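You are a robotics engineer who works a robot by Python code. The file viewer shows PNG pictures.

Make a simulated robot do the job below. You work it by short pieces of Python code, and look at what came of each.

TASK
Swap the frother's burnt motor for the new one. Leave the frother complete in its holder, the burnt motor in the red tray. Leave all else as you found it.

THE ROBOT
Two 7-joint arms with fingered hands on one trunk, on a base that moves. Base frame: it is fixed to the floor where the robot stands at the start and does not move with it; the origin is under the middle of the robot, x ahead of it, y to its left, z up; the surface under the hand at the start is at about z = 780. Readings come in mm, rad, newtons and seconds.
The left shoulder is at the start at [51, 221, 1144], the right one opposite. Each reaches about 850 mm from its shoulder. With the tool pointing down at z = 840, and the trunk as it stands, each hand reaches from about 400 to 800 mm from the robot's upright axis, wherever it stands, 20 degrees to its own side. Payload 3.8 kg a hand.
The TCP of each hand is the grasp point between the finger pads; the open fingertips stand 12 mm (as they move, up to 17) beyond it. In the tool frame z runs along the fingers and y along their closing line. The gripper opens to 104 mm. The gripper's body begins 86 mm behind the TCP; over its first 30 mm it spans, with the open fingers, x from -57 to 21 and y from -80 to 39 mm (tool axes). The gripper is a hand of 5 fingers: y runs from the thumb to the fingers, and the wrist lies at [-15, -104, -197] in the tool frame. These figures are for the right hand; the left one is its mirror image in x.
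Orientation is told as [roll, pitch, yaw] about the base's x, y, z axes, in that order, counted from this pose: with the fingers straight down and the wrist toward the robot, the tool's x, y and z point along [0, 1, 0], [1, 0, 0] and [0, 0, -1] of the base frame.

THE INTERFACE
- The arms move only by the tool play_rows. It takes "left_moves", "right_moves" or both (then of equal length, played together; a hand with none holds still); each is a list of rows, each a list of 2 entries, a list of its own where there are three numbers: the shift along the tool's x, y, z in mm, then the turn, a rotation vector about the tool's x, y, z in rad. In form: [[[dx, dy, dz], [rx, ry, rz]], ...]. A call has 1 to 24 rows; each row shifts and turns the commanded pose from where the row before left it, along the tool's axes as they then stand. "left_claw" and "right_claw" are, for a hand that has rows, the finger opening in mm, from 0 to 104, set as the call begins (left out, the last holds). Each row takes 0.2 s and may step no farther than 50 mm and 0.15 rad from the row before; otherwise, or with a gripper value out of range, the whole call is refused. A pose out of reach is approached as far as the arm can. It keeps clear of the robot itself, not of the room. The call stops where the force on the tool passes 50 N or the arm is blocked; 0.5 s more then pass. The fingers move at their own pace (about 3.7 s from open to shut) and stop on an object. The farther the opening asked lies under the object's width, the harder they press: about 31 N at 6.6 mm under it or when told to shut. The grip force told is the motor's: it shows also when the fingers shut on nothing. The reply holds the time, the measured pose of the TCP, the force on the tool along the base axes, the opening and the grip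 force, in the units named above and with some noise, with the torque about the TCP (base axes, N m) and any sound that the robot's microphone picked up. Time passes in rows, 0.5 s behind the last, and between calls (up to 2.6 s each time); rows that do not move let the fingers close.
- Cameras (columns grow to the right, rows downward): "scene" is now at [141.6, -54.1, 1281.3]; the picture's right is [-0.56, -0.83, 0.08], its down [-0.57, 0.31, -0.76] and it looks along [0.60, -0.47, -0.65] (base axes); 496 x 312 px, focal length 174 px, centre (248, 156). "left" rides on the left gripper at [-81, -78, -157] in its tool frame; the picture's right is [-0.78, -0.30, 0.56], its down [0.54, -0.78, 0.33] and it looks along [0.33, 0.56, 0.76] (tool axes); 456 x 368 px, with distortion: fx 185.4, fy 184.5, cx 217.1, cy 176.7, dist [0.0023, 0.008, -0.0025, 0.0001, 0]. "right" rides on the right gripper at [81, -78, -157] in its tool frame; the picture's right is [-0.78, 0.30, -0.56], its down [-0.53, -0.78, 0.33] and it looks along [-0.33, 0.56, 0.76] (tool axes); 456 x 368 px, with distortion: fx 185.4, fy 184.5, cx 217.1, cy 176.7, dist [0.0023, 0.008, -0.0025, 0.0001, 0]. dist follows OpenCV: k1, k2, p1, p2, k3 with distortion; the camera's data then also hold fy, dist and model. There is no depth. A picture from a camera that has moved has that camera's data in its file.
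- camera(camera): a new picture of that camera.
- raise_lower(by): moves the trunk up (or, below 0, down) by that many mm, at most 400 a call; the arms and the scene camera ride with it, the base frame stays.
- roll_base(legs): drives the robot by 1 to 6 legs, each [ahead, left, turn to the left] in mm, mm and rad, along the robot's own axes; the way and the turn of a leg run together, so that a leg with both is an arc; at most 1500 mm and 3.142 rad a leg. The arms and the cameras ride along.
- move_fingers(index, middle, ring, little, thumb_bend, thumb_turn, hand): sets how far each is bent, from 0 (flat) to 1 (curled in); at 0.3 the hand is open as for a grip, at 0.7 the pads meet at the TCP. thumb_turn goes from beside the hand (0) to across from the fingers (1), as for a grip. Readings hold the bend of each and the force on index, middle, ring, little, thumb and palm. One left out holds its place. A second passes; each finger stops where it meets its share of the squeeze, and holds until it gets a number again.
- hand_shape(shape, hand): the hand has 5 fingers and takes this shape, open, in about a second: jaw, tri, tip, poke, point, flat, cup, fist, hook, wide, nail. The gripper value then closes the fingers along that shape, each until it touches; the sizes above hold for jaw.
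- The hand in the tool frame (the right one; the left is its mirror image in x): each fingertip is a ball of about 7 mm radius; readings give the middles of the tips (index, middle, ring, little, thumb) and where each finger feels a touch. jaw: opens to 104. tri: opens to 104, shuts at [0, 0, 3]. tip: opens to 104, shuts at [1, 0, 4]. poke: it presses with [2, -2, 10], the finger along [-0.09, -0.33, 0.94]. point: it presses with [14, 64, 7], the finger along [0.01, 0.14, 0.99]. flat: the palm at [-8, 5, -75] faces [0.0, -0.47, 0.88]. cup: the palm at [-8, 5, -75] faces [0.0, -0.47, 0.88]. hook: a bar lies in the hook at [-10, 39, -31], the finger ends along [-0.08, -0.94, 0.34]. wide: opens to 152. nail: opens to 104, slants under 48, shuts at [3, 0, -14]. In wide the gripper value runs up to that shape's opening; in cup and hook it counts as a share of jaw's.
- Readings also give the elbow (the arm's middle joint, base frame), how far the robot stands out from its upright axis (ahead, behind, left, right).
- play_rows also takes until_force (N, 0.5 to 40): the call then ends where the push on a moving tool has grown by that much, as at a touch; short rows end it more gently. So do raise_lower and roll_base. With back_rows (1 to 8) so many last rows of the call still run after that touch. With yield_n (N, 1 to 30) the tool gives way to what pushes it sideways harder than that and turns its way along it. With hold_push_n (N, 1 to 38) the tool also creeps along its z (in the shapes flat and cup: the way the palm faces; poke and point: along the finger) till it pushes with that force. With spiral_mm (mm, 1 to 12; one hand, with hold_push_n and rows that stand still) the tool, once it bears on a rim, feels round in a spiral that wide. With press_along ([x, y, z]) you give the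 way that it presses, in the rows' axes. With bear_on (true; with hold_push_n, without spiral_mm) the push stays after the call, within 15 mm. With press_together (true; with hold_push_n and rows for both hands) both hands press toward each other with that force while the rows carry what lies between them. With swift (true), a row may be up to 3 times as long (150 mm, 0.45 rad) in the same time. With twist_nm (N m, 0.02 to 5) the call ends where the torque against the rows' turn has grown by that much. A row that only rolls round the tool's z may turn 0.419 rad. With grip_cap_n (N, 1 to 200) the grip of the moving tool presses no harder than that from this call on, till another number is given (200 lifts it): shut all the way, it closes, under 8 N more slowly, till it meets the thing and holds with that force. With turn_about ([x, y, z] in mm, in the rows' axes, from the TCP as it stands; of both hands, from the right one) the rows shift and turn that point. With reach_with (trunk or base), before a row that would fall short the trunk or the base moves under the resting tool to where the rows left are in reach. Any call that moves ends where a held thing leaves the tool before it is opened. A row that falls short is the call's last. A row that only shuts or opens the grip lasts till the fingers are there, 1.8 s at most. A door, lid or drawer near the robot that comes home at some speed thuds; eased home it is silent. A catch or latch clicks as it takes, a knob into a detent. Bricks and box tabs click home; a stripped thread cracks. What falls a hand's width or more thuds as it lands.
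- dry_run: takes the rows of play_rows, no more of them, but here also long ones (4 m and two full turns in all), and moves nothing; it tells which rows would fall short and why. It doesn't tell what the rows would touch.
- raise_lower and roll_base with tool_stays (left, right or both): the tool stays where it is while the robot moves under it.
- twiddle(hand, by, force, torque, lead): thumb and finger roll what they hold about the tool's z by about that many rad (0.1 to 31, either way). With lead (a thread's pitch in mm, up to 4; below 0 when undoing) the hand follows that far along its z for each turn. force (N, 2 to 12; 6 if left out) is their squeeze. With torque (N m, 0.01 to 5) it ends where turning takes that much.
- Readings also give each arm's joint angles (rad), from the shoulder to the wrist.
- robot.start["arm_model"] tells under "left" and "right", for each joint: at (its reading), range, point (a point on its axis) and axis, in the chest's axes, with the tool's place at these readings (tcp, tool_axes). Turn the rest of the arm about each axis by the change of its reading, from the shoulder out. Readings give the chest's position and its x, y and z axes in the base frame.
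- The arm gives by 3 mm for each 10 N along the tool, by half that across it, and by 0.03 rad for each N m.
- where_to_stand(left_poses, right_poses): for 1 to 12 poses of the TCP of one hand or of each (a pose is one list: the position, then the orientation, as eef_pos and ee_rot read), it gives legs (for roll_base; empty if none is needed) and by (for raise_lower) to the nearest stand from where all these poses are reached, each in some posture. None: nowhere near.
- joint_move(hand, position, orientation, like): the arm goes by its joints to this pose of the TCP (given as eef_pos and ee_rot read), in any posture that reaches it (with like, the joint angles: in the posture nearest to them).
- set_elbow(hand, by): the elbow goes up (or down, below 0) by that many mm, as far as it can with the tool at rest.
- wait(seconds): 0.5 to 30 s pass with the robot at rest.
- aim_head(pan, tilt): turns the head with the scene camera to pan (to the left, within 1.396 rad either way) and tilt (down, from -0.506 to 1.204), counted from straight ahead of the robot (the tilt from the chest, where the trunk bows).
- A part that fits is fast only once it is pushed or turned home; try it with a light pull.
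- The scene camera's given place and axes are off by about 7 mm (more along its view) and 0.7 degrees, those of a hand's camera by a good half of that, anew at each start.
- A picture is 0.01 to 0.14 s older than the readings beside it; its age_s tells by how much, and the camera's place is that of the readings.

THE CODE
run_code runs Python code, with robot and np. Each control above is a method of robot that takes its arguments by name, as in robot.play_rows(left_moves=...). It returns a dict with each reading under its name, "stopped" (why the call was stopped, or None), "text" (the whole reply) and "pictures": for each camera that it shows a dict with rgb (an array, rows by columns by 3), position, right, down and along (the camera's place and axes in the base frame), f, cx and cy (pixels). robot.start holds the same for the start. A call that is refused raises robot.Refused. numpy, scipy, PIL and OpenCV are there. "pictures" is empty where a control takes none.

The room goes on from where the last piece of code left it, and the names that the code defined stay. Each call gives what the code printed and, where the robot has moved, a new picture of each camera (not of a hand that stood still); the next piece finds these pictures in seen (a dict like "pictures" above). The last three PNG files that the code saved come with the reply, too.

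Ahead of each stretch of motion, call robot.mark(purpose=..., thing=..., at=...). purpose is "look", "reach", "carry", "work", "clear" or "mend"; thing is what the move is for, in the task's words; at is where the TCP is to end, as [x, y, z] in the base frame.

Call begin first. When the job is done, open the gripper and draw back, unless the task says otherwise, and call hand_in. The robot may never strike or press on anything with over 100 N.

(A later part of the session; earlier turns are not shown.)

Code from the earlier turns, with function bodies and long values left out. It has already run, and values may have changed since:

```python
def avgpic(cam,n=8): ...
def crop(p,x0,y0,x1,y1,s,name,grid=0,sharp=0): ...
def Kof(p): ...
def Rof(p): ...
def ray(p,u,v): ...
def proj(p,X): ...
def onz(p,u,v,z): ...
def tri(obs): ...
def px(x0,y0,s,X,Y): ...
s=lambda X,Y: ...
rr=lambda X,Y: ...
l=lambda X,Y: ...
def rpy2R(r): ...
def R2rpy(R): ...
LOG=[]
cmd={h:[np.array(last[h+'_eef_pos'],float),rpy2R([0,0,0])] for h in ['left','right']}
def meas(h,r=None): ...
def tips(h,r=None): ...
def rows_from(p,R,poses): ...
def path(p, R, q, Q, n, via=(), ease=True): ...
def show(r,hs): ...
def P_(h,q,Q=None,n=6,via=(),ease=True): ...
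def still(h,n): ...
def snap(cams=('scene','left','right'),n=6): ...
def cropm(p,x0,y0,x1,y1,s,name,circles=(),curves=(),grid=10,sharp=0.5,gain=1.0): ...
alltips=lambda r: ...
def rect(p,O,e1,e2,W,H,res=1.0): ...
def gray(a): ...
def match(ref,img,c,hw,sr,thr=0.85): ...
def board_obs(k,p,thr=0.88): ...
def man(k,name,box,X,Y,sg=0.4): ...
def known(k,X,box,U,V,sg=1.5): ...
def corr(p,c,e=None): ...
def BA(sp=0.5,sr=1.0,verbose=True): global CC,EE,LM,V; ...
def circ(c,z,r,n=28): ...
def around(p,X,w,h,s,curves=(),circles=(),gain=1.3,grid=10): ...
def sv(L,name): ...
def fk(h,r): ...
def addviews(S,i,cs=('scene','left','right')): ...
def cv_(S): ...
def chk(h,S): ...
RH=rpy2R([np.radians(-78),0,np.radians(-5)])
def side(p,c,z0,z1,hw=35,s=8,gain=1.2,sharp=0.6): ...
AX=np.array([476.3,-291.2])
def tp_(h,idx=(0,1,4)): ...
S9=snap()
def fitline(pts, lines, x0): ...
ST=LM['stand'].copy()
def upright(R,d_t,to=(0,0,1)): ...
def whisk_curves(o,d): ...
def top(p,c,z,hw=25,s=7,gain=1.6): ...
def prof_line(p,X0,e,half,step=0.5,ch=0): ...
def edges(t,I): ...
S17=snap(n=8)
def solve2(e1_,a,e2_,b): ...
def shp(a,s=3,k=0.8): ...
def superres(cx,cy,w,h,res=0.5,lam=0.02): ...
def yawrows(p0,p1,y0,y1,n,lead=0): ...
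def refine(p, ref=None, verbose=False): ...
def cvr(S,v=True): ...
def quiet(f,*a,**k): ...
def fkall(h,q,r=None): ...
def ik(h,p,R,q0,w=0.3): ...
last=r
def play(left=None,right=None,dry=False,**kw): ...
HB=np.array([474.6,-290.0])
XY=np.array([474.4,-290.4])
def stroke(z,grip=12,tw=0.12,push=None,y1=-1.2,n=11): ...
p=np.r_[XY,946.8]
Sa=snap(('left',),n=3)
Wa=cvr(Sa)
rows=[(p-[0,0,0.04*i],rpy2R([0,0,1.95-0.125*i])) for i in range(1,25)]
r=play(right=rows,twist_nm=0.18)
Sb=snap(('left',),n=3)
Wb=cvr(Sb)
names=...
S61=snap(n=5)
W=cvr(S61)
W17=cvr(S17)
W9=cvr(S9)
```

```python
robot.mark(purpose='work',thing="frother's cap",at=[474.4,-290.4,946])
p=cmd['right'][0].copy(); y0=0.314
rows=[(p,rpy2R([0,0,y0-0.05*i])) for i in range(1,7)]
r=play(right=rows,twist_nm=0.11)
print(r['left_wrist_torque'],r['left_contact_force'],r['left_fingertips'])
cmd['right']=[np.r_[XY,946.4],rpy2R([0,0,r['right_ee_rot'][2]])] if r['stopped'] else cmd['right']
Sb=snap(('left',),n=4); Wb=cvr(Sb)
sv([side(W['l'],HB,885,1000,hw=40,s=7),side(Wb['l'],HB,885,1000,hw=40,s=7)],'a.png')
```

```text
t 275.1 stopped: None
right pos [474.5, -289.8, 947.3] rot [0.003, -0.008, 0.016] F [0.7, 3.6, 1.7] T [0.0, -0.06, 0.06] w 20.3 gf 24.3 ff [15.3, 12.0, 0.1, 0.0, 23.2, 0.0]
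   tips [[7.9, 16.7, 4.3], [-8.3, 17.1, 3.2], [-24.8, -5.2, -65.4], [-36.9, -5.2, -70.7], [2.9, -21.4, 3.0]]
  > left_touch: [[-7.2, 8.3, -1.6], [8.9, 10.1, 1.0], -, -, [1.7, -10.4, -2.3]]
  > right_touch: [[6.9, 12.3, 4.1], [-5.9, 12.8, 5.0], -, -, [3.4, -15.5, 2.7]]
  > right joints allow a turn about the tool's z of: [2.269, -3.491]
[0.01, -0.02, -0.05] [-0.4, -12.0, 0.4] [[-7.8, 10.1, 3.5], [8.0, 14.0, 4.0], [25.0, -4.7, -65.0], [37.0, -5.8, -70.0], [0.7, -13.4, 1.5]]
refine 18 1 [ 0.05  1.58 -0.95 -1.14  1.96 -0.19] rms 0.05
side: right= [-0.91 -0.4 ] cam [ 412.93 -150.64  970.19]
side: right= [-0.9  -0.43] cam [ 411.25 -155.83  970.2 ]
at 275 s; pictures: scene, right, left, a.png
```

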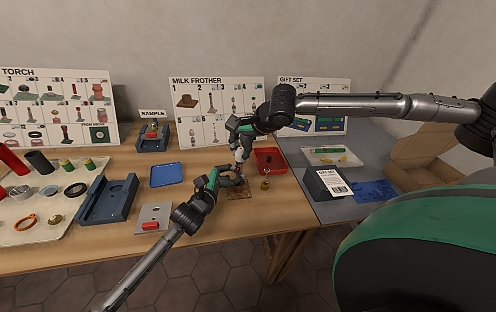

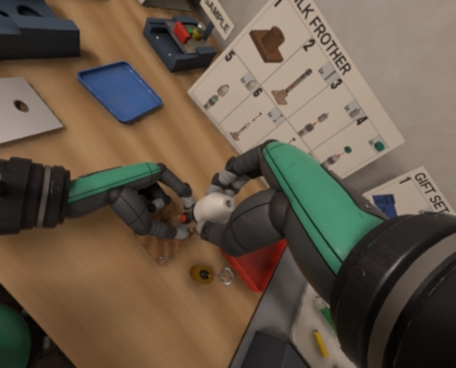

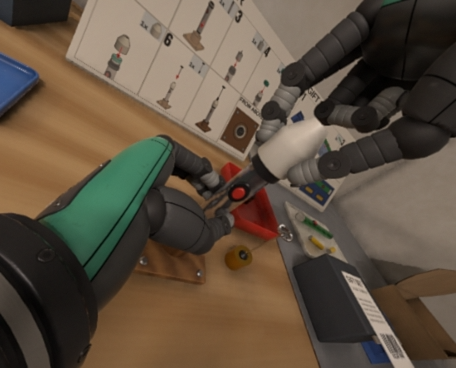

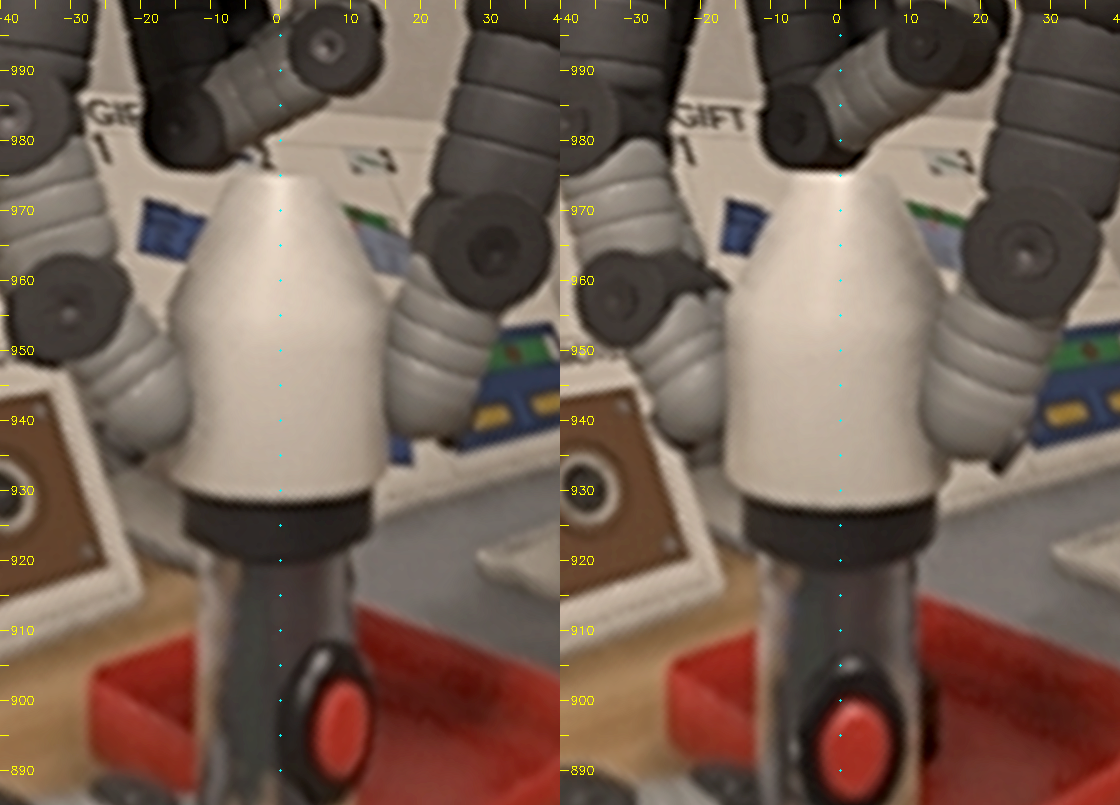

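```python
robot.mark(purpose='mend',thing="frother",at=[475.0,-291.0,946.4])
p0=cmd['right'][0].copy(); p1=np.array([475.0,-291.0,946.4])
rows=yawrows(p0,p1,0.016,0.64,5,lead=4)
r=play(right=rows,left=still('left',len(rows)),left_claw=30,right_claw=0,grip_cap_n=12)
Sb=snap(('left',),n=4); Wb=cvr(Sb)
sv([side(W17['l'],AX,885,1000,hw=40,s=7),side(Wb['l'],AX,885,1000,hw=40,s=7)],'a.png')
```

```text
t 277.8 stopped: None
left pos [475.2, -296.4, 864.4] rot [-1.359, -0.006, -0.098] F [0.0, 0.2, -0.3] T [-0.01, 0.02, -0.01] w 30.6 gf 0.0 ff [0.1, 0.0, 0.0, 0.0, 0.0, 0.0]
   tips [[-8.3, 22.4, 4.2], [9.6, 22.7, 3.5], [25.5, -7.4, -56.1], [37.3, -7.9, -62.0], [0.8, -22.4, 3.0]]
right pos [475.2, -289.8, 947.0] rot [0.004, -0.004, 0.639] F [0.6, 0.7, 0.4] T [0.02, -0.04, 0.0] w 23.5 gf 12.7 ff [7.2, 6.2, 0.0, 0.0, 11.5, 0.0]
   tips [[7.9, 16.7, 4.3], [-7.6, 18.8, 3.4], [-24.8, -5.2, -65.4], [-36.9, -5.2, -70.7], [-0.6, -21.4, 2.6]]
  > right_touch: [[5.6, 13.4, 4.1], [-7.5, 14.0, 4.4], -, -, [-0.4, -16.1, 2.8]]
  > left joints allow a turn about the tool's z of: [1.222, -2.094]
  > right joints allow a turn about the tool's z of: [2.967, -2.967]
refine 16 1 [-0.12  1.08 -0.89 -0.24  0.77 -1.15] rms 0.05
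side: right= [-0.91 -0.41] cam [ 412.19 -148.98  969.22]
side: right= [-0.9  -0.43] cam [ 411.14 -155.29  970.46]
at 278 s; pictures: scene, right, left, a.png
```

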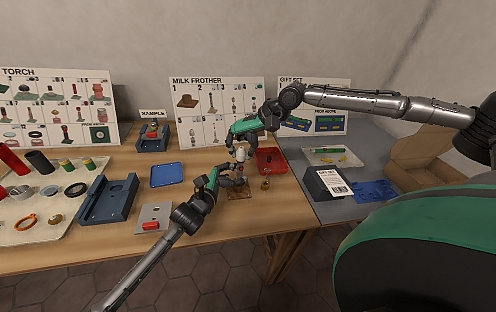

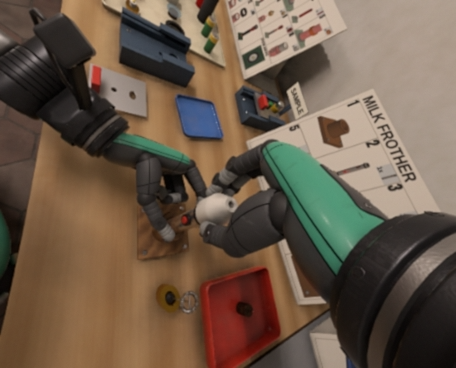

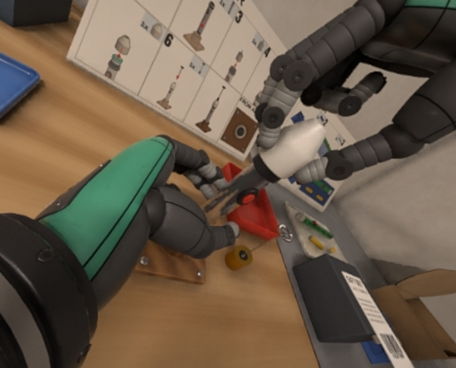

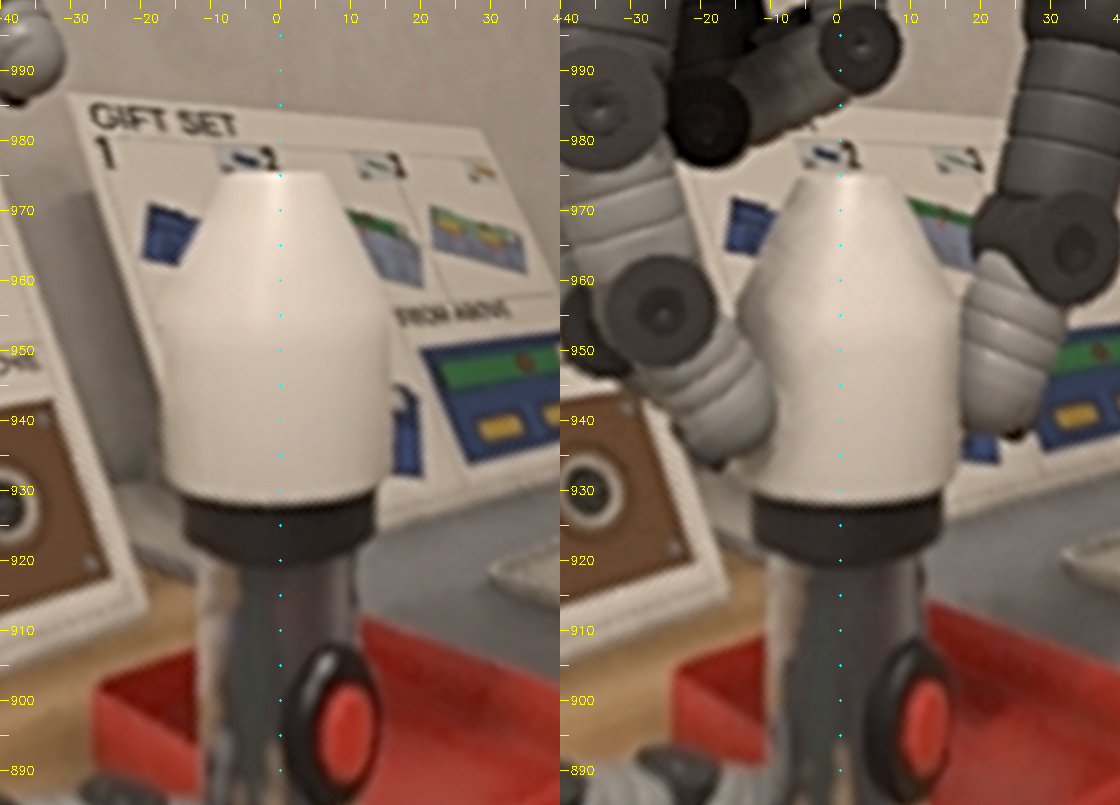

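```python
for r in LOG[-6:]:
    print(r['time_s'],r['left_eef_pos'],r['left_ee_rot'],r['robot x, y, heading'],r['chest position'],r['chest axes'][0],r['left_joint angles'],r['left_contact_force'])
print(LOG[-2]['text'][-700:])
```

```text
264.5 [478.0, -291.5, 862.7] [-1.361, -0.002, -0.087] [1.8, 4.5, 0.005] [12.3, -0.1, 1147.7] [0.9893, 0.0001, -0.1461] [0.728, 0.01, -1.14, 1.351, 0.12, -0.218, 1.852] [-0.3, 0.8, -0.5]
268.5 [478.0, -291.8, 862.9] [-1.36, -0.003, -0.085] [1.8, 4.5, 0.005] [12.3, -0.2, 1147.8] [0.9893, 0.0001, -0.146] [0.726, 0.009, -1.138, 1.349, 0.119, -0.218, 1.85] [-0.3, 0.6, 0.4]
270.0 [478.2, -291.6, 863.0] [-1.36, -0.005, -0.085] [1.8, 4.5, 0.005] [12.5, -0.1, 1147.8] [0.9893, 0.0, -0.1462] [0.726, 0.009, -1.138, 1.351, 0.119, -0.216, 1.85] [0.2, 0.8, 1.0]
273.4 [475.9, -291.8, 863.3] [-1.359, -0.005, -0.098] [1.8, 4.5, 0.005] [12.4, 0.1, 1147.7] [0.9893, 0.0001, -0.1461] [0.744, 0.012, -1.154, 1.344, 0.138, -0.209, 1.854] [0.1, -1.1, 2.0]
275.1 [475.1, -296.5, 864.2] [-1.359, -0.006, -0.098] [1.8, 4.5, 0.005] [12.2, -2.4, 1147.9] [0.9892, 0.0, -0.1464] [0.737, -0.002, -1.15, 1.335, 0.127, -0.211, 1.85] [-0.4, -12.0, 0.4]
277.8 [475.2, -296.4, 864.4] [-1.359, -0.006, -0.098] [1.8, 4.5, 0.005] [12.9, -0.3, 1147.8] [0.9892, 0.0, -0.1467] [0.738, -0.002, -1.148, 1.337, 0.127, -0.213, 1.848] [0.0, 0.2, -0.3]
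_finger forces: [15.3, 12.0, 0.1, 0.0, 23.2, 0.0]
right_fingertips: [[7.9, 16.7, 4.3], [-8.3, 17.1, 3.2], [-24.8, -5.2, -65.4], [-36.9, -5.2, -70.7], [2.9, -21.4, 3.0]]
right_touch: [[6.9, 12.3, 4.1], [-5.9, 12.8, 5.0], -, -, [3.4, -15.5, 2.7]]
right_joint angles: [-0.332, 1.792, 0.421, 2.229, 1.169, -0.946, 0.941]
right_elbow: [111.1, -505.3, 1197.5]
right joints allow a turn about the tool's z of: [2.269, -3.491]
trunk travel left (down, up): [-220.0, 236.0]
robot x, y, heading: [1.8, 4.5, 0.005]
stands out: [531.0, 316.0, 295.0, 579.0]
chest position: [12.2, -2.4, 1147.9]
chest axes: [[0.9892, 0.0, -0.1464], [0.0002, 1.0, 0.0009], [0.1464, -0.0009, 0.9892]]
head pan, tilt: [-0.599, 0.585]
at 278 s; pictures: none, as the robot has not moved
```

```python
cmd['left']=list(meas('left'))
S62=snap(n=8); W=cvr(S62)
Cw=np.array([436,-378,845.])
a=around(W['l'],Cw,90,70,8,gain=1.3); b=around(W['r'],Cw,70,70,8,gain=1.3)
sv([a,b],'a.png')
```

```text
refine 16 1 [-0.1   1.12 -0.91 -0.19  0.81 -1.12] rms 0.05
refine 8 0 [ 0.03 -0.07  0.21  0.16 -1.28  1.06] rms 0.06
box (219, 207, 8)
box (144, 264, 8)
at 278 s; pictures: a.png
```

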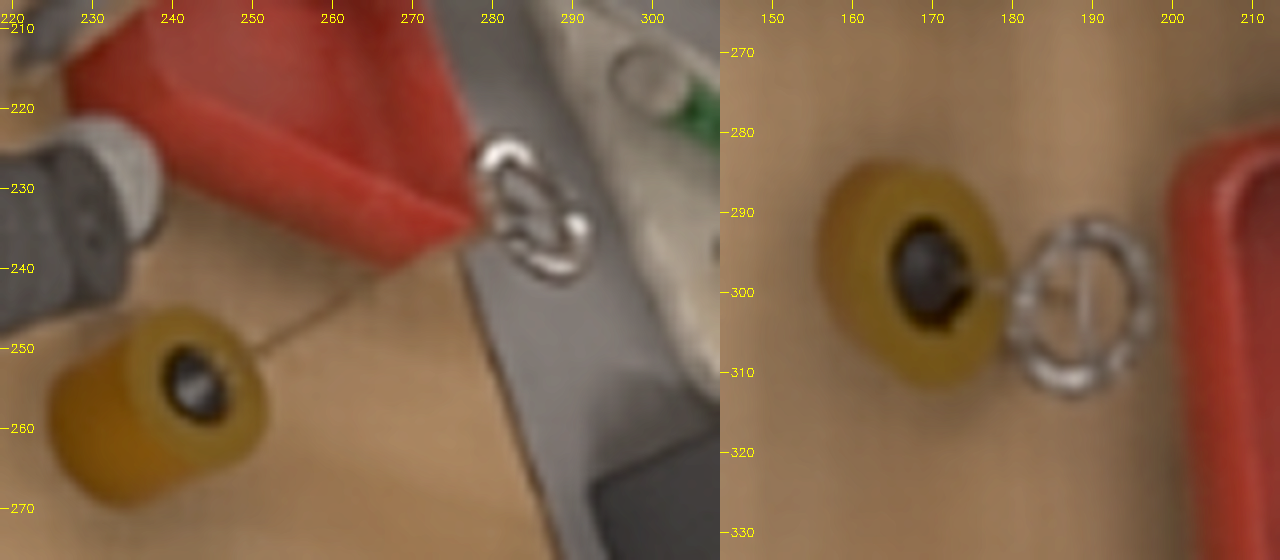

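```python
cl=px(219,207,8,532,210); cr=px(144,264,8,361,306)
hl=px(219,207,8,197,385); hr=px(144,264,8,210,273)
try:
    C=tri([(W['l'],cl),(W['r'],cr)]); H=tri([(W['l'],hl),(W['r'],hr)])
except Exception as e:
    print(e); C=tri([(W['l'],*cl),(W['r'],*cr)]); H=tri([(W['l'],*hl),(W['r'],*hr)])
print(C,H)
sv([top(W['r'],ST,802.5,hw=25,s=9),top(W['l'],ST,802.5,hw=25,s=9),top(W['r'],[436,-374],877,hw=25,s=9)],'a.png')
sv([side(W['l'],[436,-379],770,900,hw=30,s=6),side(W['s'],[436,-379],770,900,hw=30,s=6)],'b.png')
```

```text
not enough values to unpack (expected 3, got 2)
(array([ 434.34, -373.89,  877.4 ]), [array([-0. , -0.1]), array([-0.1,  0.1])]) (array([ 435.96, -383.32,  802.5 ]), [array([-0., -0.]), array([-0.,  0.])])
side: right= [-0.99 -0.11] cam [ 411.09 -155.29  970.46]
side: right= [-0.74 -0.67] cam [ 144.5   -59.78 1279.51]
at 278 s; pictures: a.png, b.png
```

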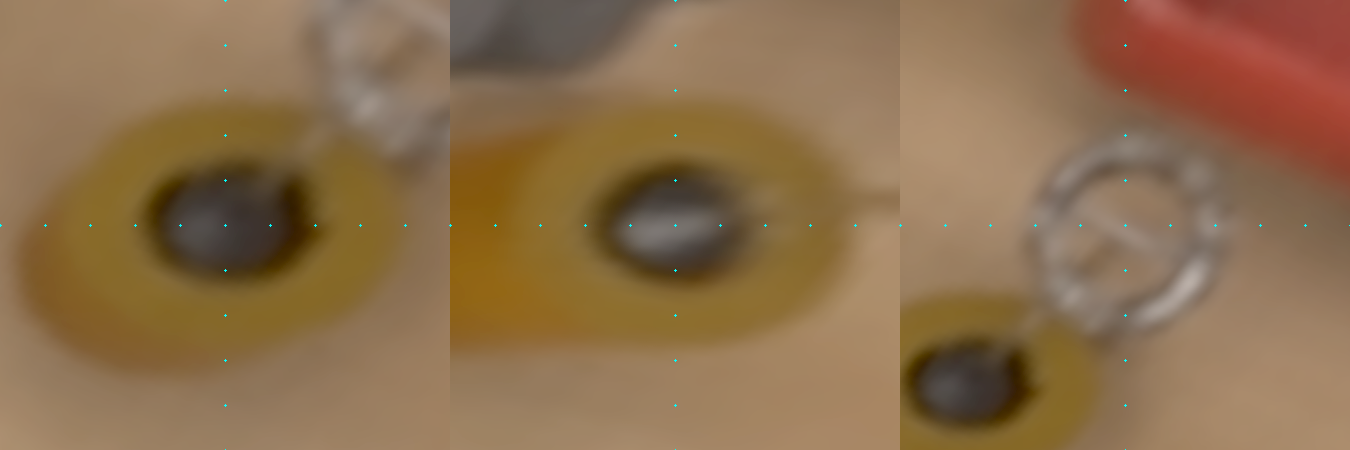

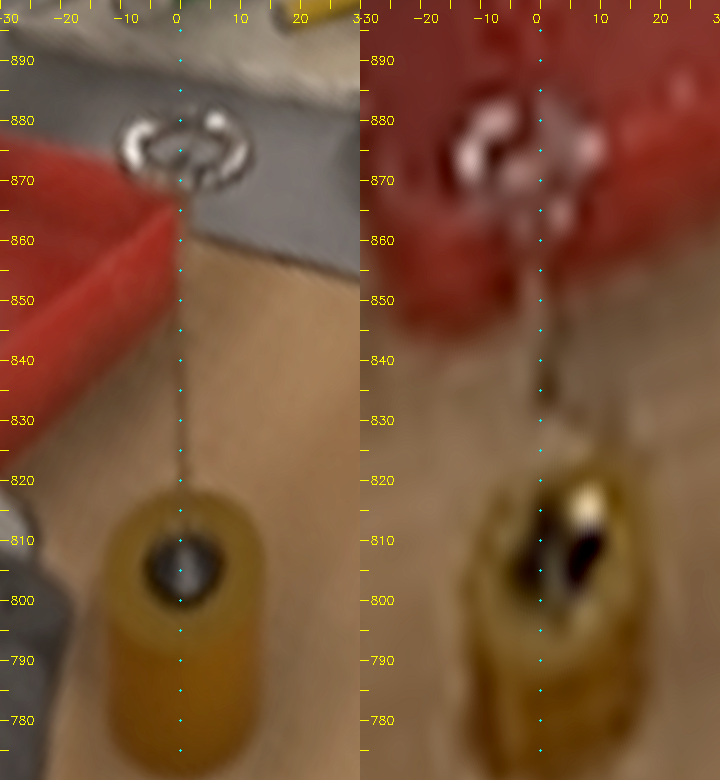

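```python
C=np.array([434.34,-373.89,877.4]); Hh=np.array([435.96,-383.32,802.5]); dW=(C-Hh)/np.linalg.norm(C-Hh)
RG=upright(rpy2R([0,0,0.05]),np.array([0,0,-1.]),to=dW)
tpnt=np.array([0.3,-0.3,3.0])
G=C-RG@tpnt-[0.4,0.6,0]
print(G,RG)
robot.mark(purpose='reach',thing="frother's handle",at=[477,-289.2,863.3])
quiet(play,left=P_('left',[477,-289.2,863.3],RH,n=2))
quiet(play,left=still('left',1),left_claw=0,grip_cap_n=15)
show(last,['left'])
p0=cmd['right'][0].copy()
pre=G+dW*4
rows=still('right',3)+P_('right',pre,RG,n=15,via=[p0+[0,0,70],p0+[0,-10,85],G+dW*150,G+dW*90])
for q,Q in rows: print(np.round(q,1))
play(right=rows,dry=True)
```

```text
[ 434.19 -374.4   880.42] [[-0.05  1.    0.02]
 [ 0.99  0.05 -0.12]
 [-0.13  0.02 -0.99]]
t 278.8 None R [475.0, -289.9, 947.0] 0.64 F [0.7, -0.6, -0.3] T [-0.04, -0.05, -0.01] w 23.4 | L [477.3, -285.3, 863.2] [-0.7, 0.0, 0.4] []
t 280.3 None R [475.1, -289.8, 947.1] 0.64 F [1.2, -1.6, 0.3] T [0.02, -0.06, -0.02] w 23.4 | L [477.0, -285.2, 863.3] [-1.5, 0.6, -0.7] []
t 280.3 stopped: None
left pos [477.0, -285.2, 863.3] rot [-1.366, 0.001, -0.082] F [-1.5, 0.6, -0.7] T [-0.01, -0.03, -0.05] w 16.5 gf 15.3 ff [7.6, 5.4, 0.1, 0.0, 13.9, 0.0]
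   tips [[-8.2, 15.5, 4.3], [9.3, 14.2, 3.4], [25.1, -6.8, -61.2], [35.8, -8.2, -66.8], [0.3, -16.1, 3.1]]
  > left_mean force: [-0.27, 0.48, 0.08]
  > left_touch: [[-8.5, 11.7, 3.3], [8.4, 9.5, 4.6], -, -, [0.8, -10.9, 4.0]]
  > right_mean force: [0.19, -0.14, -0.12]
  > right_touch: [[6.0, 13.0, 3.9], [-6.9, 13.4, 3.9], -, -, [-1.1, -15.7, 3.1]]
  > left joints allow a turn about the tool's z of: [1.222, -2.269]
[ 475.  -291.   946.4]
[ 475.  -291.   946.4]
[ 475.  -291.   946.4]
[ 475.  -291.   953.3]
[ 474.9 -291.4  964. ]
[ 474.5 -292.5  978. ]
[ 473.  -295.9  994.2]
[ 467.8 -305.  1009.4]
[ 457.7 -321.3 1013.9]
[ 447.7 -337.3 1004.9]
[ 440.7 -349.3  988.8]
[ 436.6 -357.6  969.8]
[ 434.5 -363.2  950.5]
[ 433.7 -367.   932.2]
[ 433.6 -369.7  915.7]
[ 433.8 -371.7  901.9]
[ 434.  -373.   891.2]
[ 434.1 -373.9  884.4]
every row is in reach
right fingertips at the last pose, as now bent (base frame): [[450.0, -364.0, 880.0], [453.0, -380.0, 882.0], [428.0, -390.0, 952.0], [429.0, -401.0, 959.0], [413.0, -375.0, 881.0]]
at 280 s; pictures: scene, left
```

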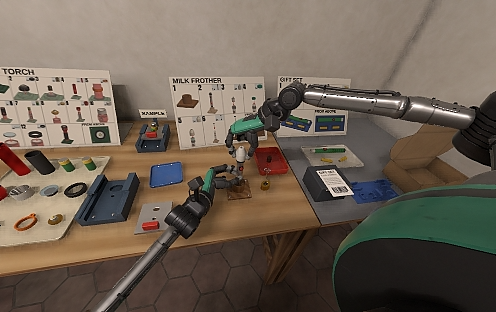

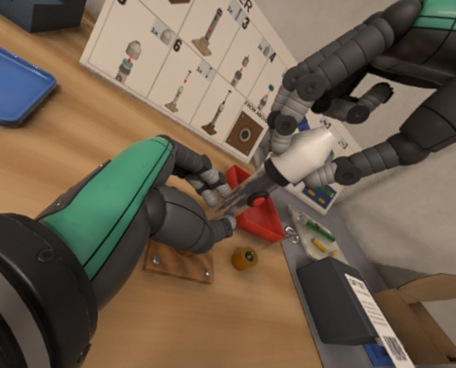

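```python
cmd['left']=[meas('left')[0],RH]
robot.mark(purpose='reach',thing="frother's whisk",at=[float(x) for x in G])
rows=still('right',3)+P_('right',G+dW*1.0,RG,n=16,via=[p0+[0,0,70],p0+[0,-10,85],G+dW*150,G+dW*90])
r=play(right=rows,right_claw=38)
S63=snap(n=8); W=cvr(S63)
chk('right',S63)
a=around(W['l'],C,70,60,10,gain=1.3); b=around(W['r'],C,70,60,10,gain=1.3)
sv([a,b],'a.png')
sv([side(W['l'],C,850,910,hw=45,s=10),top(W['r'],C,877.4,hw=30,s=10)],'b.png')
```

```text
t 285.3 stopped: None
right pos [433.4, -371.9, 882.1] rot [-0.121, -0.015, 0.053] F [-1.1, -0.4, 0.5] T [0.02, 0.01, 0.02] w 38.1 gf 0.0 ff [0.0, 0.1, 0.1, 0.0, 0.0, 0.1]
   tips [[8.5, 25.5, 3.9], [-7.9, 25.9, 4.8], [-25.5, -7.2, -55.1], [-37.5, -8.5, -62.1], [-0.6, -27.1, 3.2]]
  > left_touch: [[-8.7, 11.5, 3.6], [9.0, 9.9, 3.3], -, -, [-0.4, -10.5, 3.9]]
  > right joints allow a turn about the tool's z of: [1.222, -3.491]
refine 21 2 [-0.34 -0.41 -0.55  0.06 -0.03 -0.28] rms 0.3
refine 17 1 [ 0.8   0.33  0.02  1.43  0.42 -0.93] rms 0.05
right cmd [ 434.17 -374.27  881.41] fk [ 433.9  -371.72  881.86] meas [ 433.4 -371.9  882.1] cam [ 433.43 -372.07  881.41]
box (256, 204, 10)
box (177, 180, 10)
side: right= [-1.   -0.09] cam [ 412.59 -143.89  968.14]
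at 285 s; pictures: scene, right, a.png, b.png
```

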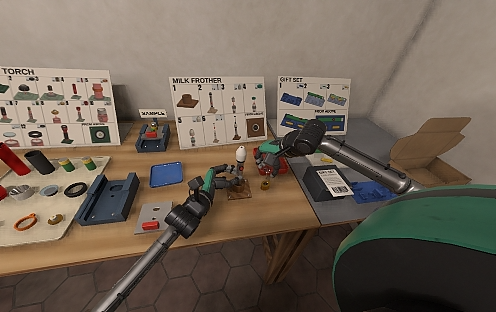

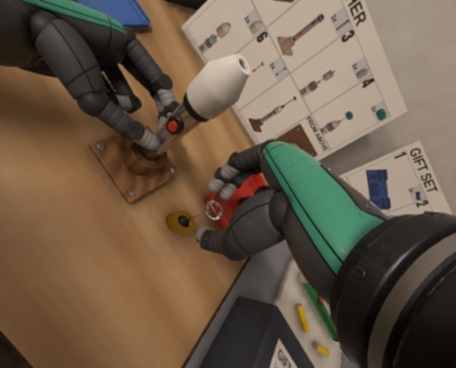

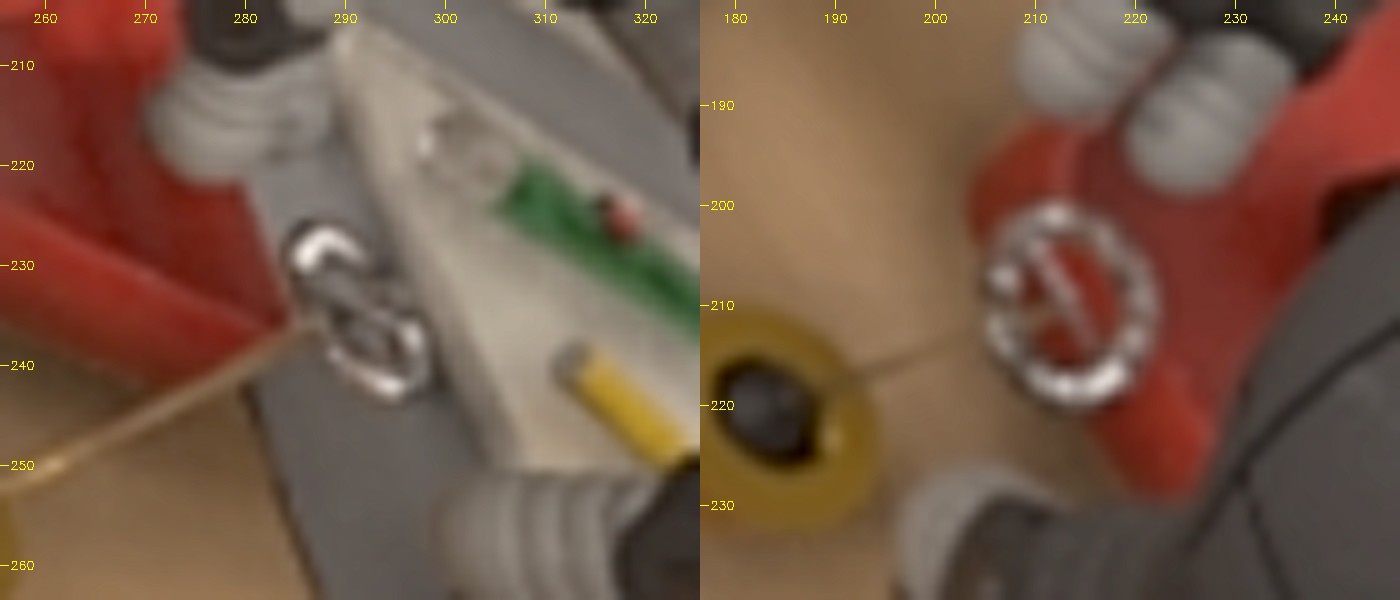

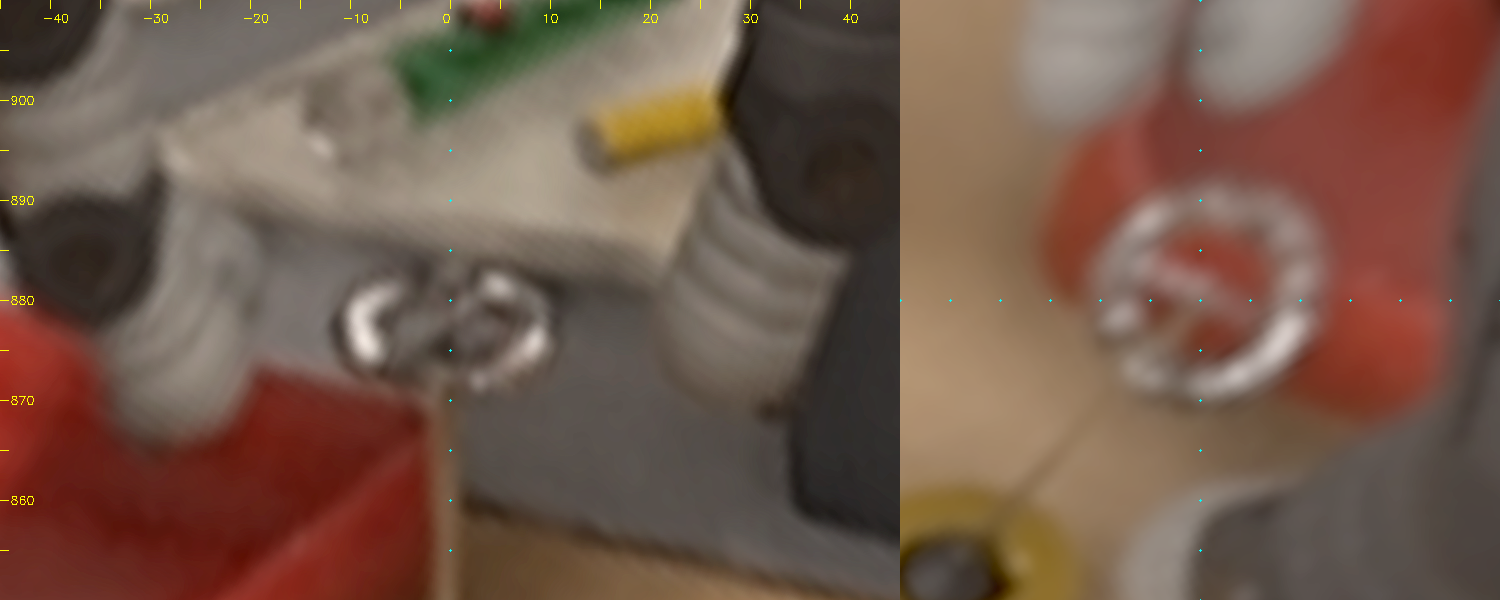

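```python
def camR(p): return np.c_[p['right'],p['down'],p['along']]
def toolpose(S,W,h='right'):
    c=h[0]; W0=cv_(S)[c]; raw=S[h]
    off=np.array([-81 if h=='left' else 81,-78,-157.])
    Rm=meas(h,S['r'])[1]; pm=raw['position']-Rm@off
    dR=camR(W[c])@camR(W0).T
    return W[c]['position']+dR@(pm-W0['position']), dR@Rm
pT,RT=toolpose(S63,W); print('tool',pT)
C2,res=tri([(W['l'],*px(256,204,10,355,311)),(W['r'],*px(177,180,10,371,303))]); print(C2,res)
print('ring in tool (refined)',RT.T@(C2-pT)); pm,Rm=meas('right'); print('ring in tool (meas)',Rm.T@(C2-pm))
Tt=pT+np.array(last['right_fingertips'])@RT.T
cs=[(Tt[i],7) for i in (0,1,4)]
a=around(W['l'],C,70,80,9,gain=1.3,circles=cs,curves=whisk_curves(C2-87.2*dW,dW)); b=around(W['r'],C,80,80,9,gain=1.3,circles=cs,curves=whisk_curves(C2-87.2*dW,dW))
sv([a,b],'a.png')
```

```text
tool [ 433.73 -372.77  881.93]
[ 435.1  -374.68  876.89] [array([ 0. , -0.3]), array([-0.2,  0.2])]
ring in tool (refined) [-1.36  1.19  5.27]
ring in tool (meas) [-2.21  1.47  5.54]
box (256, 194, 9)
box (172, 170, 9)
at 285 s; pictures: a.png
```

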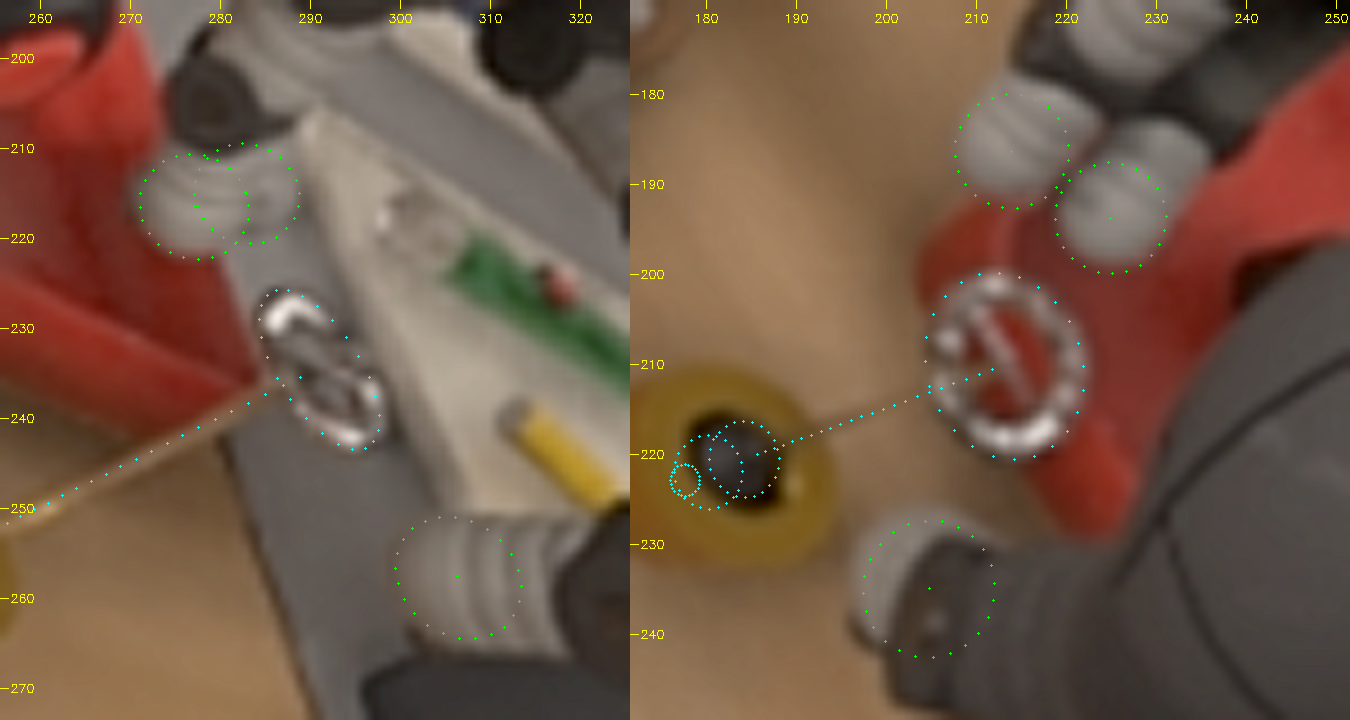

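```python
cmd['right'][0]=pT-[0.3,0.3,0]
q=cmd['right'][0]+RG@np.array([-1.5,1.1,2.2])
robot.mark(purpose='reach',thing="frother's whisk",at=[float(x) for x in q])
quiet(play,right=P_('right',q,n=2))
r=play(right=still('right',1),right_claw=0,grip_cap_n=7)
S64=snap(('left','right'),n=8); W=cvr(S64)
pT,RT=toolpose(S64,W); print('tool',pT)
Tt=pT+np.array(last['right_fingertips'])@RT.T
cs=[(Tt[i],7) for i in (0,1,4)]
a=around(W['l'],C-[0,0,20],80,80,9,gain=1.3,circles=cs,curves=whisk_curves(C2-87.2*dW,dW)); b=around(W['r'],C,80,80,9,gain=1.3,circles=cs,curves=whisk_curves(C2-87.2*dW,dW))
sv([a,b],'a.png')
```

```text
t 286.2 None R [435.3, -373.4, 880.1] 0.05 F [0.1, -0.4, 1.0] T [0.02, 0.0, -0.02] w 38.1 | L [477.0, -285.3, 863.3] [-0.5, 0.4, 0.4] []
t 287.9 stopped: None
right pos [435.5, -373.4, 880.2] rot [-0.12, -0.016, 0.054] F [-0.1, 0.4, 0.3] T [-0.01, -0.02, 0.01] w 13.8 gf 7.0 ff [3.2, 3.2, 0.0, 0.0, 6.2, 0.1]
   tips [[7.8, 14.6, 4.2], [-9.5, 14.0, 3.8], [-24.8, -7.2, -60.6], [-36.6, -8.6, -66.1], [0.4, -17.1, 3.2]]
  > left_mean force: [-0.09, 0.38, 0.28]
  > left_touch: [[-7.9, 9.6, 5.7], [8.3, 10.1, 5.3], -, -, [-0.6, -11.4, 5.3]]
  > right_mean force: [-0.11, -0.1, 0.13]
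  > right_touch: [[6.9, 9.0, 3.7], [-5.1, 8.4, 3.6], -, -, [-0.3, -11.7, 2.6]]
  > right joints allow a turn about the tool's z of: [1.222, -3.491]
refine 21 2 [-0.45 -0.53 -0.6  -0.23  0.23 -0.35] rms 0.26
refine 17 1 [ 0.02 -0.01 -0.28  1.04  0.36 -1.  ] rms 0.06
tool [ 435.22 -374.8   879.6 ]
box (237, 201, 9)
box (172, 169, 9)
at 288 s; pictures: scene, right, a.png
```

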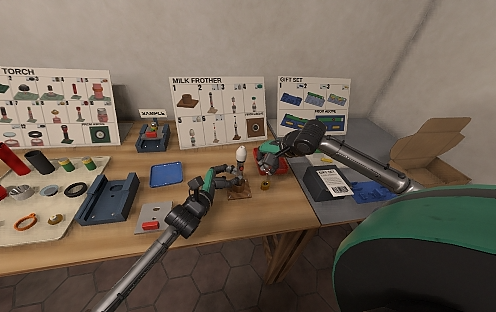

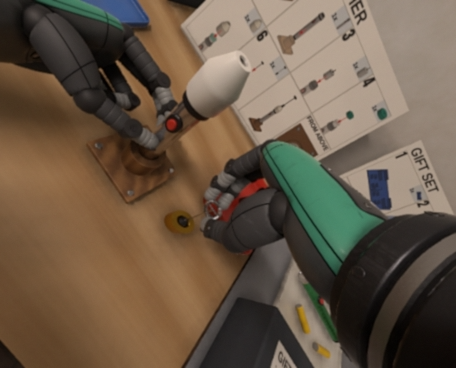

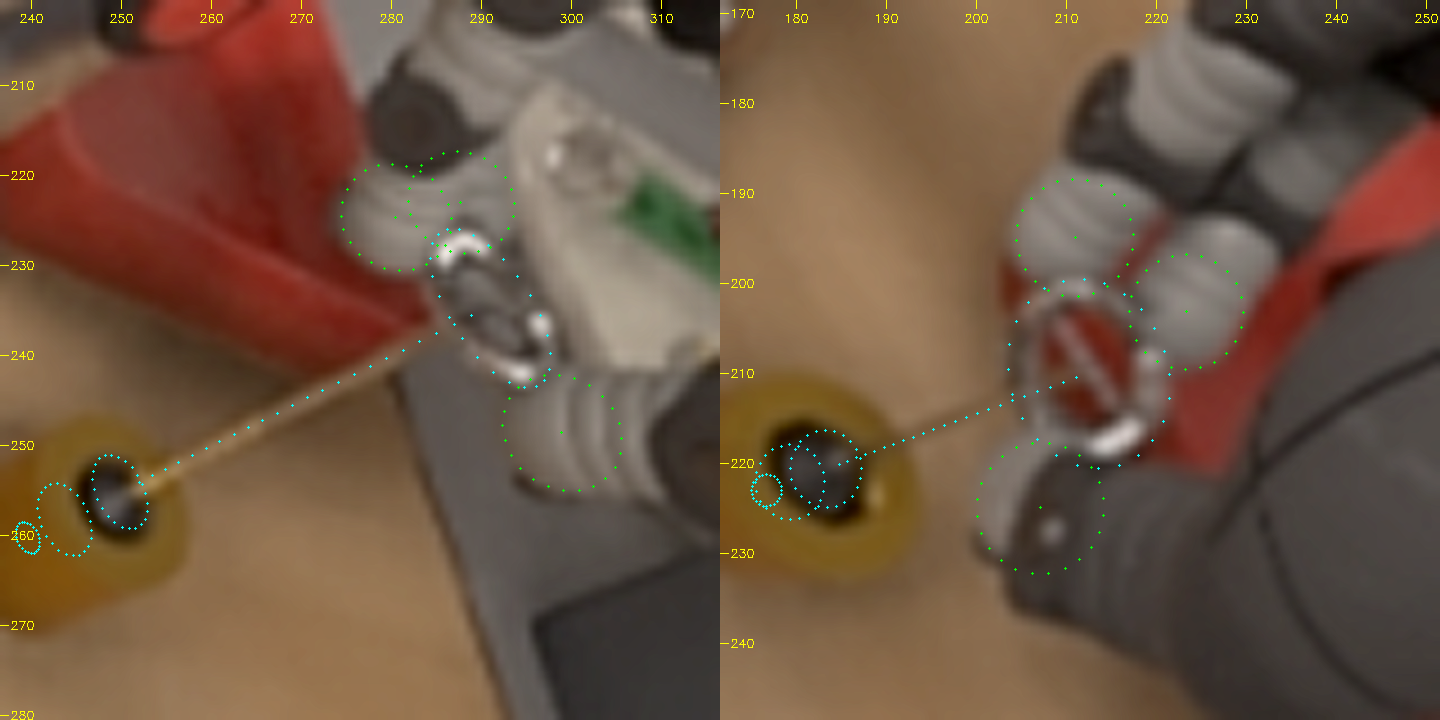

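```python
robot.mark(purpose='carry',thing="frother's whisk",at=[475.3,-290.5,1068])
q=cmd['right'][0]+dW*38
r=play(right=P_('right',q,n=6))
S65=snap(n=8); W=cvr(S65)
pT,RT=toolpose(S65,W); print('tool',pT)
Cr=pT+RT@np.array([0,-0.3,3]); d=-RT[:,2]
Tt=pT+np.array(last['right_fingertips'])@RT.T
cs=[(Tt[i],7) for i in (0,1,4)]
a=around(W['l'],Cr-d*45,90,80,9,gain=1.3,circles=cs,curves=whisk_curves(Cr-87.2*d,d)); b=around(W['r'],Cr-d*45,70,80,9,gain=1.3,circles=cs,curves=whisk_curves(Cr-87.2*d,d))
sv([a,b],'a.png')
a=around(W['l'],[475.3,-290.5,975],50,50,12,gain=1.0); b=around(W['r'],[475.3,-290.5,975],50,50,12,gain=1.0)
sv([a,b],'b.png')
```

```text
t 289.7 stopped: None
right pos [433.4, -370.3, 917.7] rot [-0.12, -0.016, 0.054] F [0.9, 0.6, 0.5] T [0.01, 0.0, -0.01] w 13.9 gf 7.2 ff [3.1, 3.2, 0.0, 0.0, 6.2, 0.0]
   tips [[7.8, 14.6, 4.2], [-9.5, 14.0, 3.8], [-24.5, -4.9, -65.1], [-36.8, -4.9, -71.9], [0.4, -17.1, 3.2]]
  > left_touch: [[-7.7, 10.2, 5.1], [7.7, 10.6, 4.6], -, -, [-0.3, -11.3, 5.4]]
  > right_touch: [[6.3, 8.6, 3.8], [-5.2, 9.1, 4.3], -, -, [0.1, -10.7, 3.0]]
  > right joints allow a turn about the tool's z of: [0.524, -3.491]
refine 21 2 [-0.35 -0.36 -0.54  0.2   0.17 -0.26] rms 0.25
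refine 18 1 [ 0.08  0.23 -0.41  2.9  -1.47 -0.26] rms 0.13
tool [ 433.56 -369.58  917.88]
box (241, 197, 9)
box (157, 176, 9)
box (305, 106, 12)
box (184, 71, 12)
at 290 s; pictures: scene, right, a.png, b.png
```

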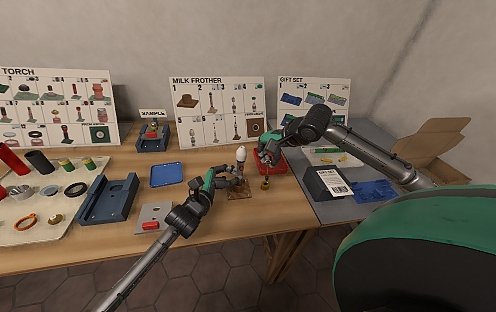

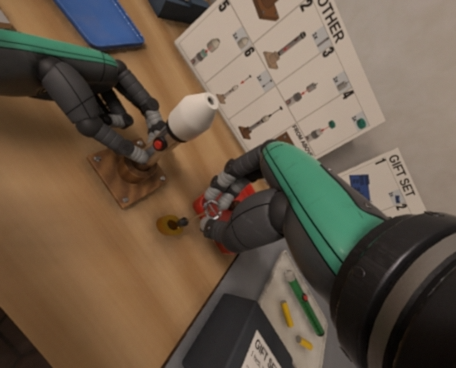

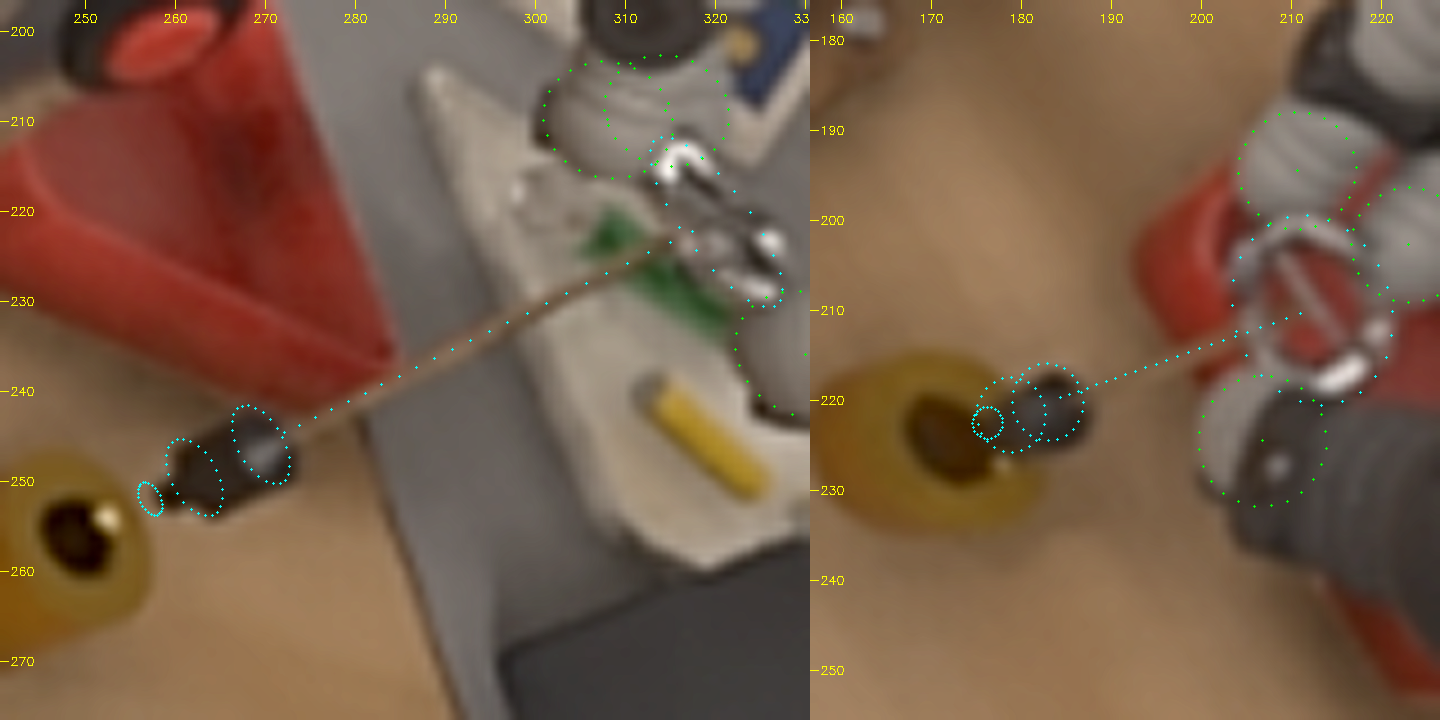

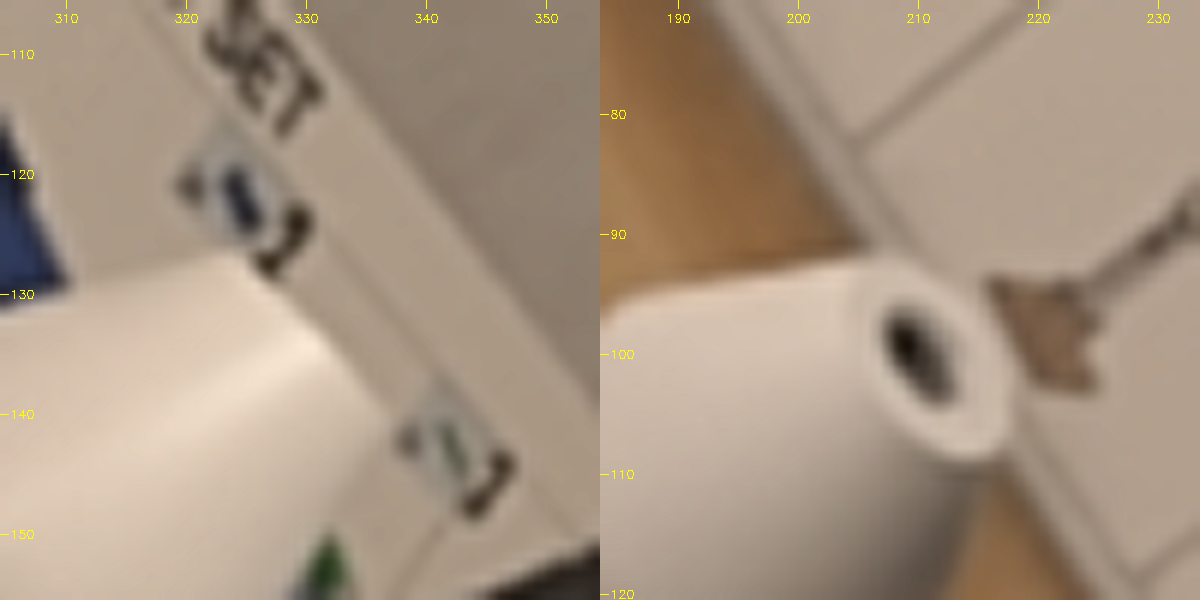

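```python
HO,res=tri([(W['l'],*px(305,106,12,312,335)),(W['r'],*px(184,71,12,322,358))]); print(HO,res)
HUB,res=tri([(W['l'],*px(241,197,9,232,467)),(W['r'],*px(157,176,9,228,412))]); print(HUB,res,'in tool',RT.T@(HUB-pT))
hub_t=RT.T@(HUB-pT); ring_t=np.array([0,-0.4,3.]); d_t=(ring_t-hub_t); print(np.linalg.norm(d_t)); d_t/=np.linalg.norm(d_t); print(d_t)
RI=upright(rpy2R([0,0,1.05]),d_t)
tip_t=ring_t-d_t*96.7
q=np.r_[HO[:2],981.5]-RI@tip_t-[0.4,0.5,0]; print(q)
p0=cmd['right'][0].copy()
rows=P_('right',q,RI,n=16,via=[p0+[0,5,110],p0+[5,15,185],q+[0,0,30]])
for a_,Q in rows: print(np.round(a_,1),np.round(a_+Q@tip_t,1))
play(right=rows,dry=True)
sv([side(W['l'],HO,850,1000,hw=30,s=6),side(W['r'],HO,850,1000,hw=30,s=6)],'a.png')
```

```text
[ 474.81 -292.88  974.33] [array([-0.1,  0.3]), array([ 0.1, -0.2])]
[ 434.92 -380.74  834.8 ] [array([-0. , -0.5]), array([-0.3,  0.4])] in tool [-1.35 -0.69 83.82]
80.83480526087638
[ 0.02  0.   -1.  ]
[ 474.64 -293.06 1081.2 ]
[ 433.8 -369.7  923.8] [ 435.5 -383.5  825. ]
[ 433.9 -369.3  933.2] [ 435.7 -382.4  834.4]
[ 434.  -368.5  945.4] [ 436.  -381.   846.5]
[ 434.2 -367.5  960. ] [ 436.5 -379.1  861. ]
[ 434.7 -366.   976.4] [ 437.1 -376.5  877.3]
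[ 435.6 -363.9  994.2] [ 438.1 -373.3  895. ]
[ 437.  -360.9 1012.7] [ 439.4 -369.1  913.4]
[ 439.  -356.6 1031.5] [ 441.4 -363.6  932.1]
[ 442.1 -350.8 1049.7] [ 444.3 -356.6  950.2]
[ 446.2 -343.2 1066.4] [ 448.1 -347.8  966.8]
[ 451.5 -333.6 1080.5] [ 453.1 -337.1  980.8]
[ 457.9 -322.2 1090.5] [ 459.1 -324.8  990.9]
[ 464.8 -310.3 1095.2] [ 465.5 -312.1  995.5]
[ 470.7 -299.9 1093.6] [ 471.  -301.   993.9]
[ 474.  -294.1 1087.1] [ 474.  -294.8  987.4]
[ 474.6 -293.1 1081.2] [ 474.4 -293.4  981.5]
every row is in reach
right fingertips at the last pose, as now bent (base frame): [[475.0, -278.0, 1078.0], [489.0, -287.0, 1077.0], [494.0, -312.0, 1146.0], [505.0, -318.0, 1152.0], [466.0, -309.0, 1078.0]]
side: right= [-0.92 -0.39] cam [ 412.46 -143.6   968.11]
side: right= [-0.12 -0.99] cam [ 347.1  -276.81 1063.79]
at 290 s; pictures: scene, a.png
```

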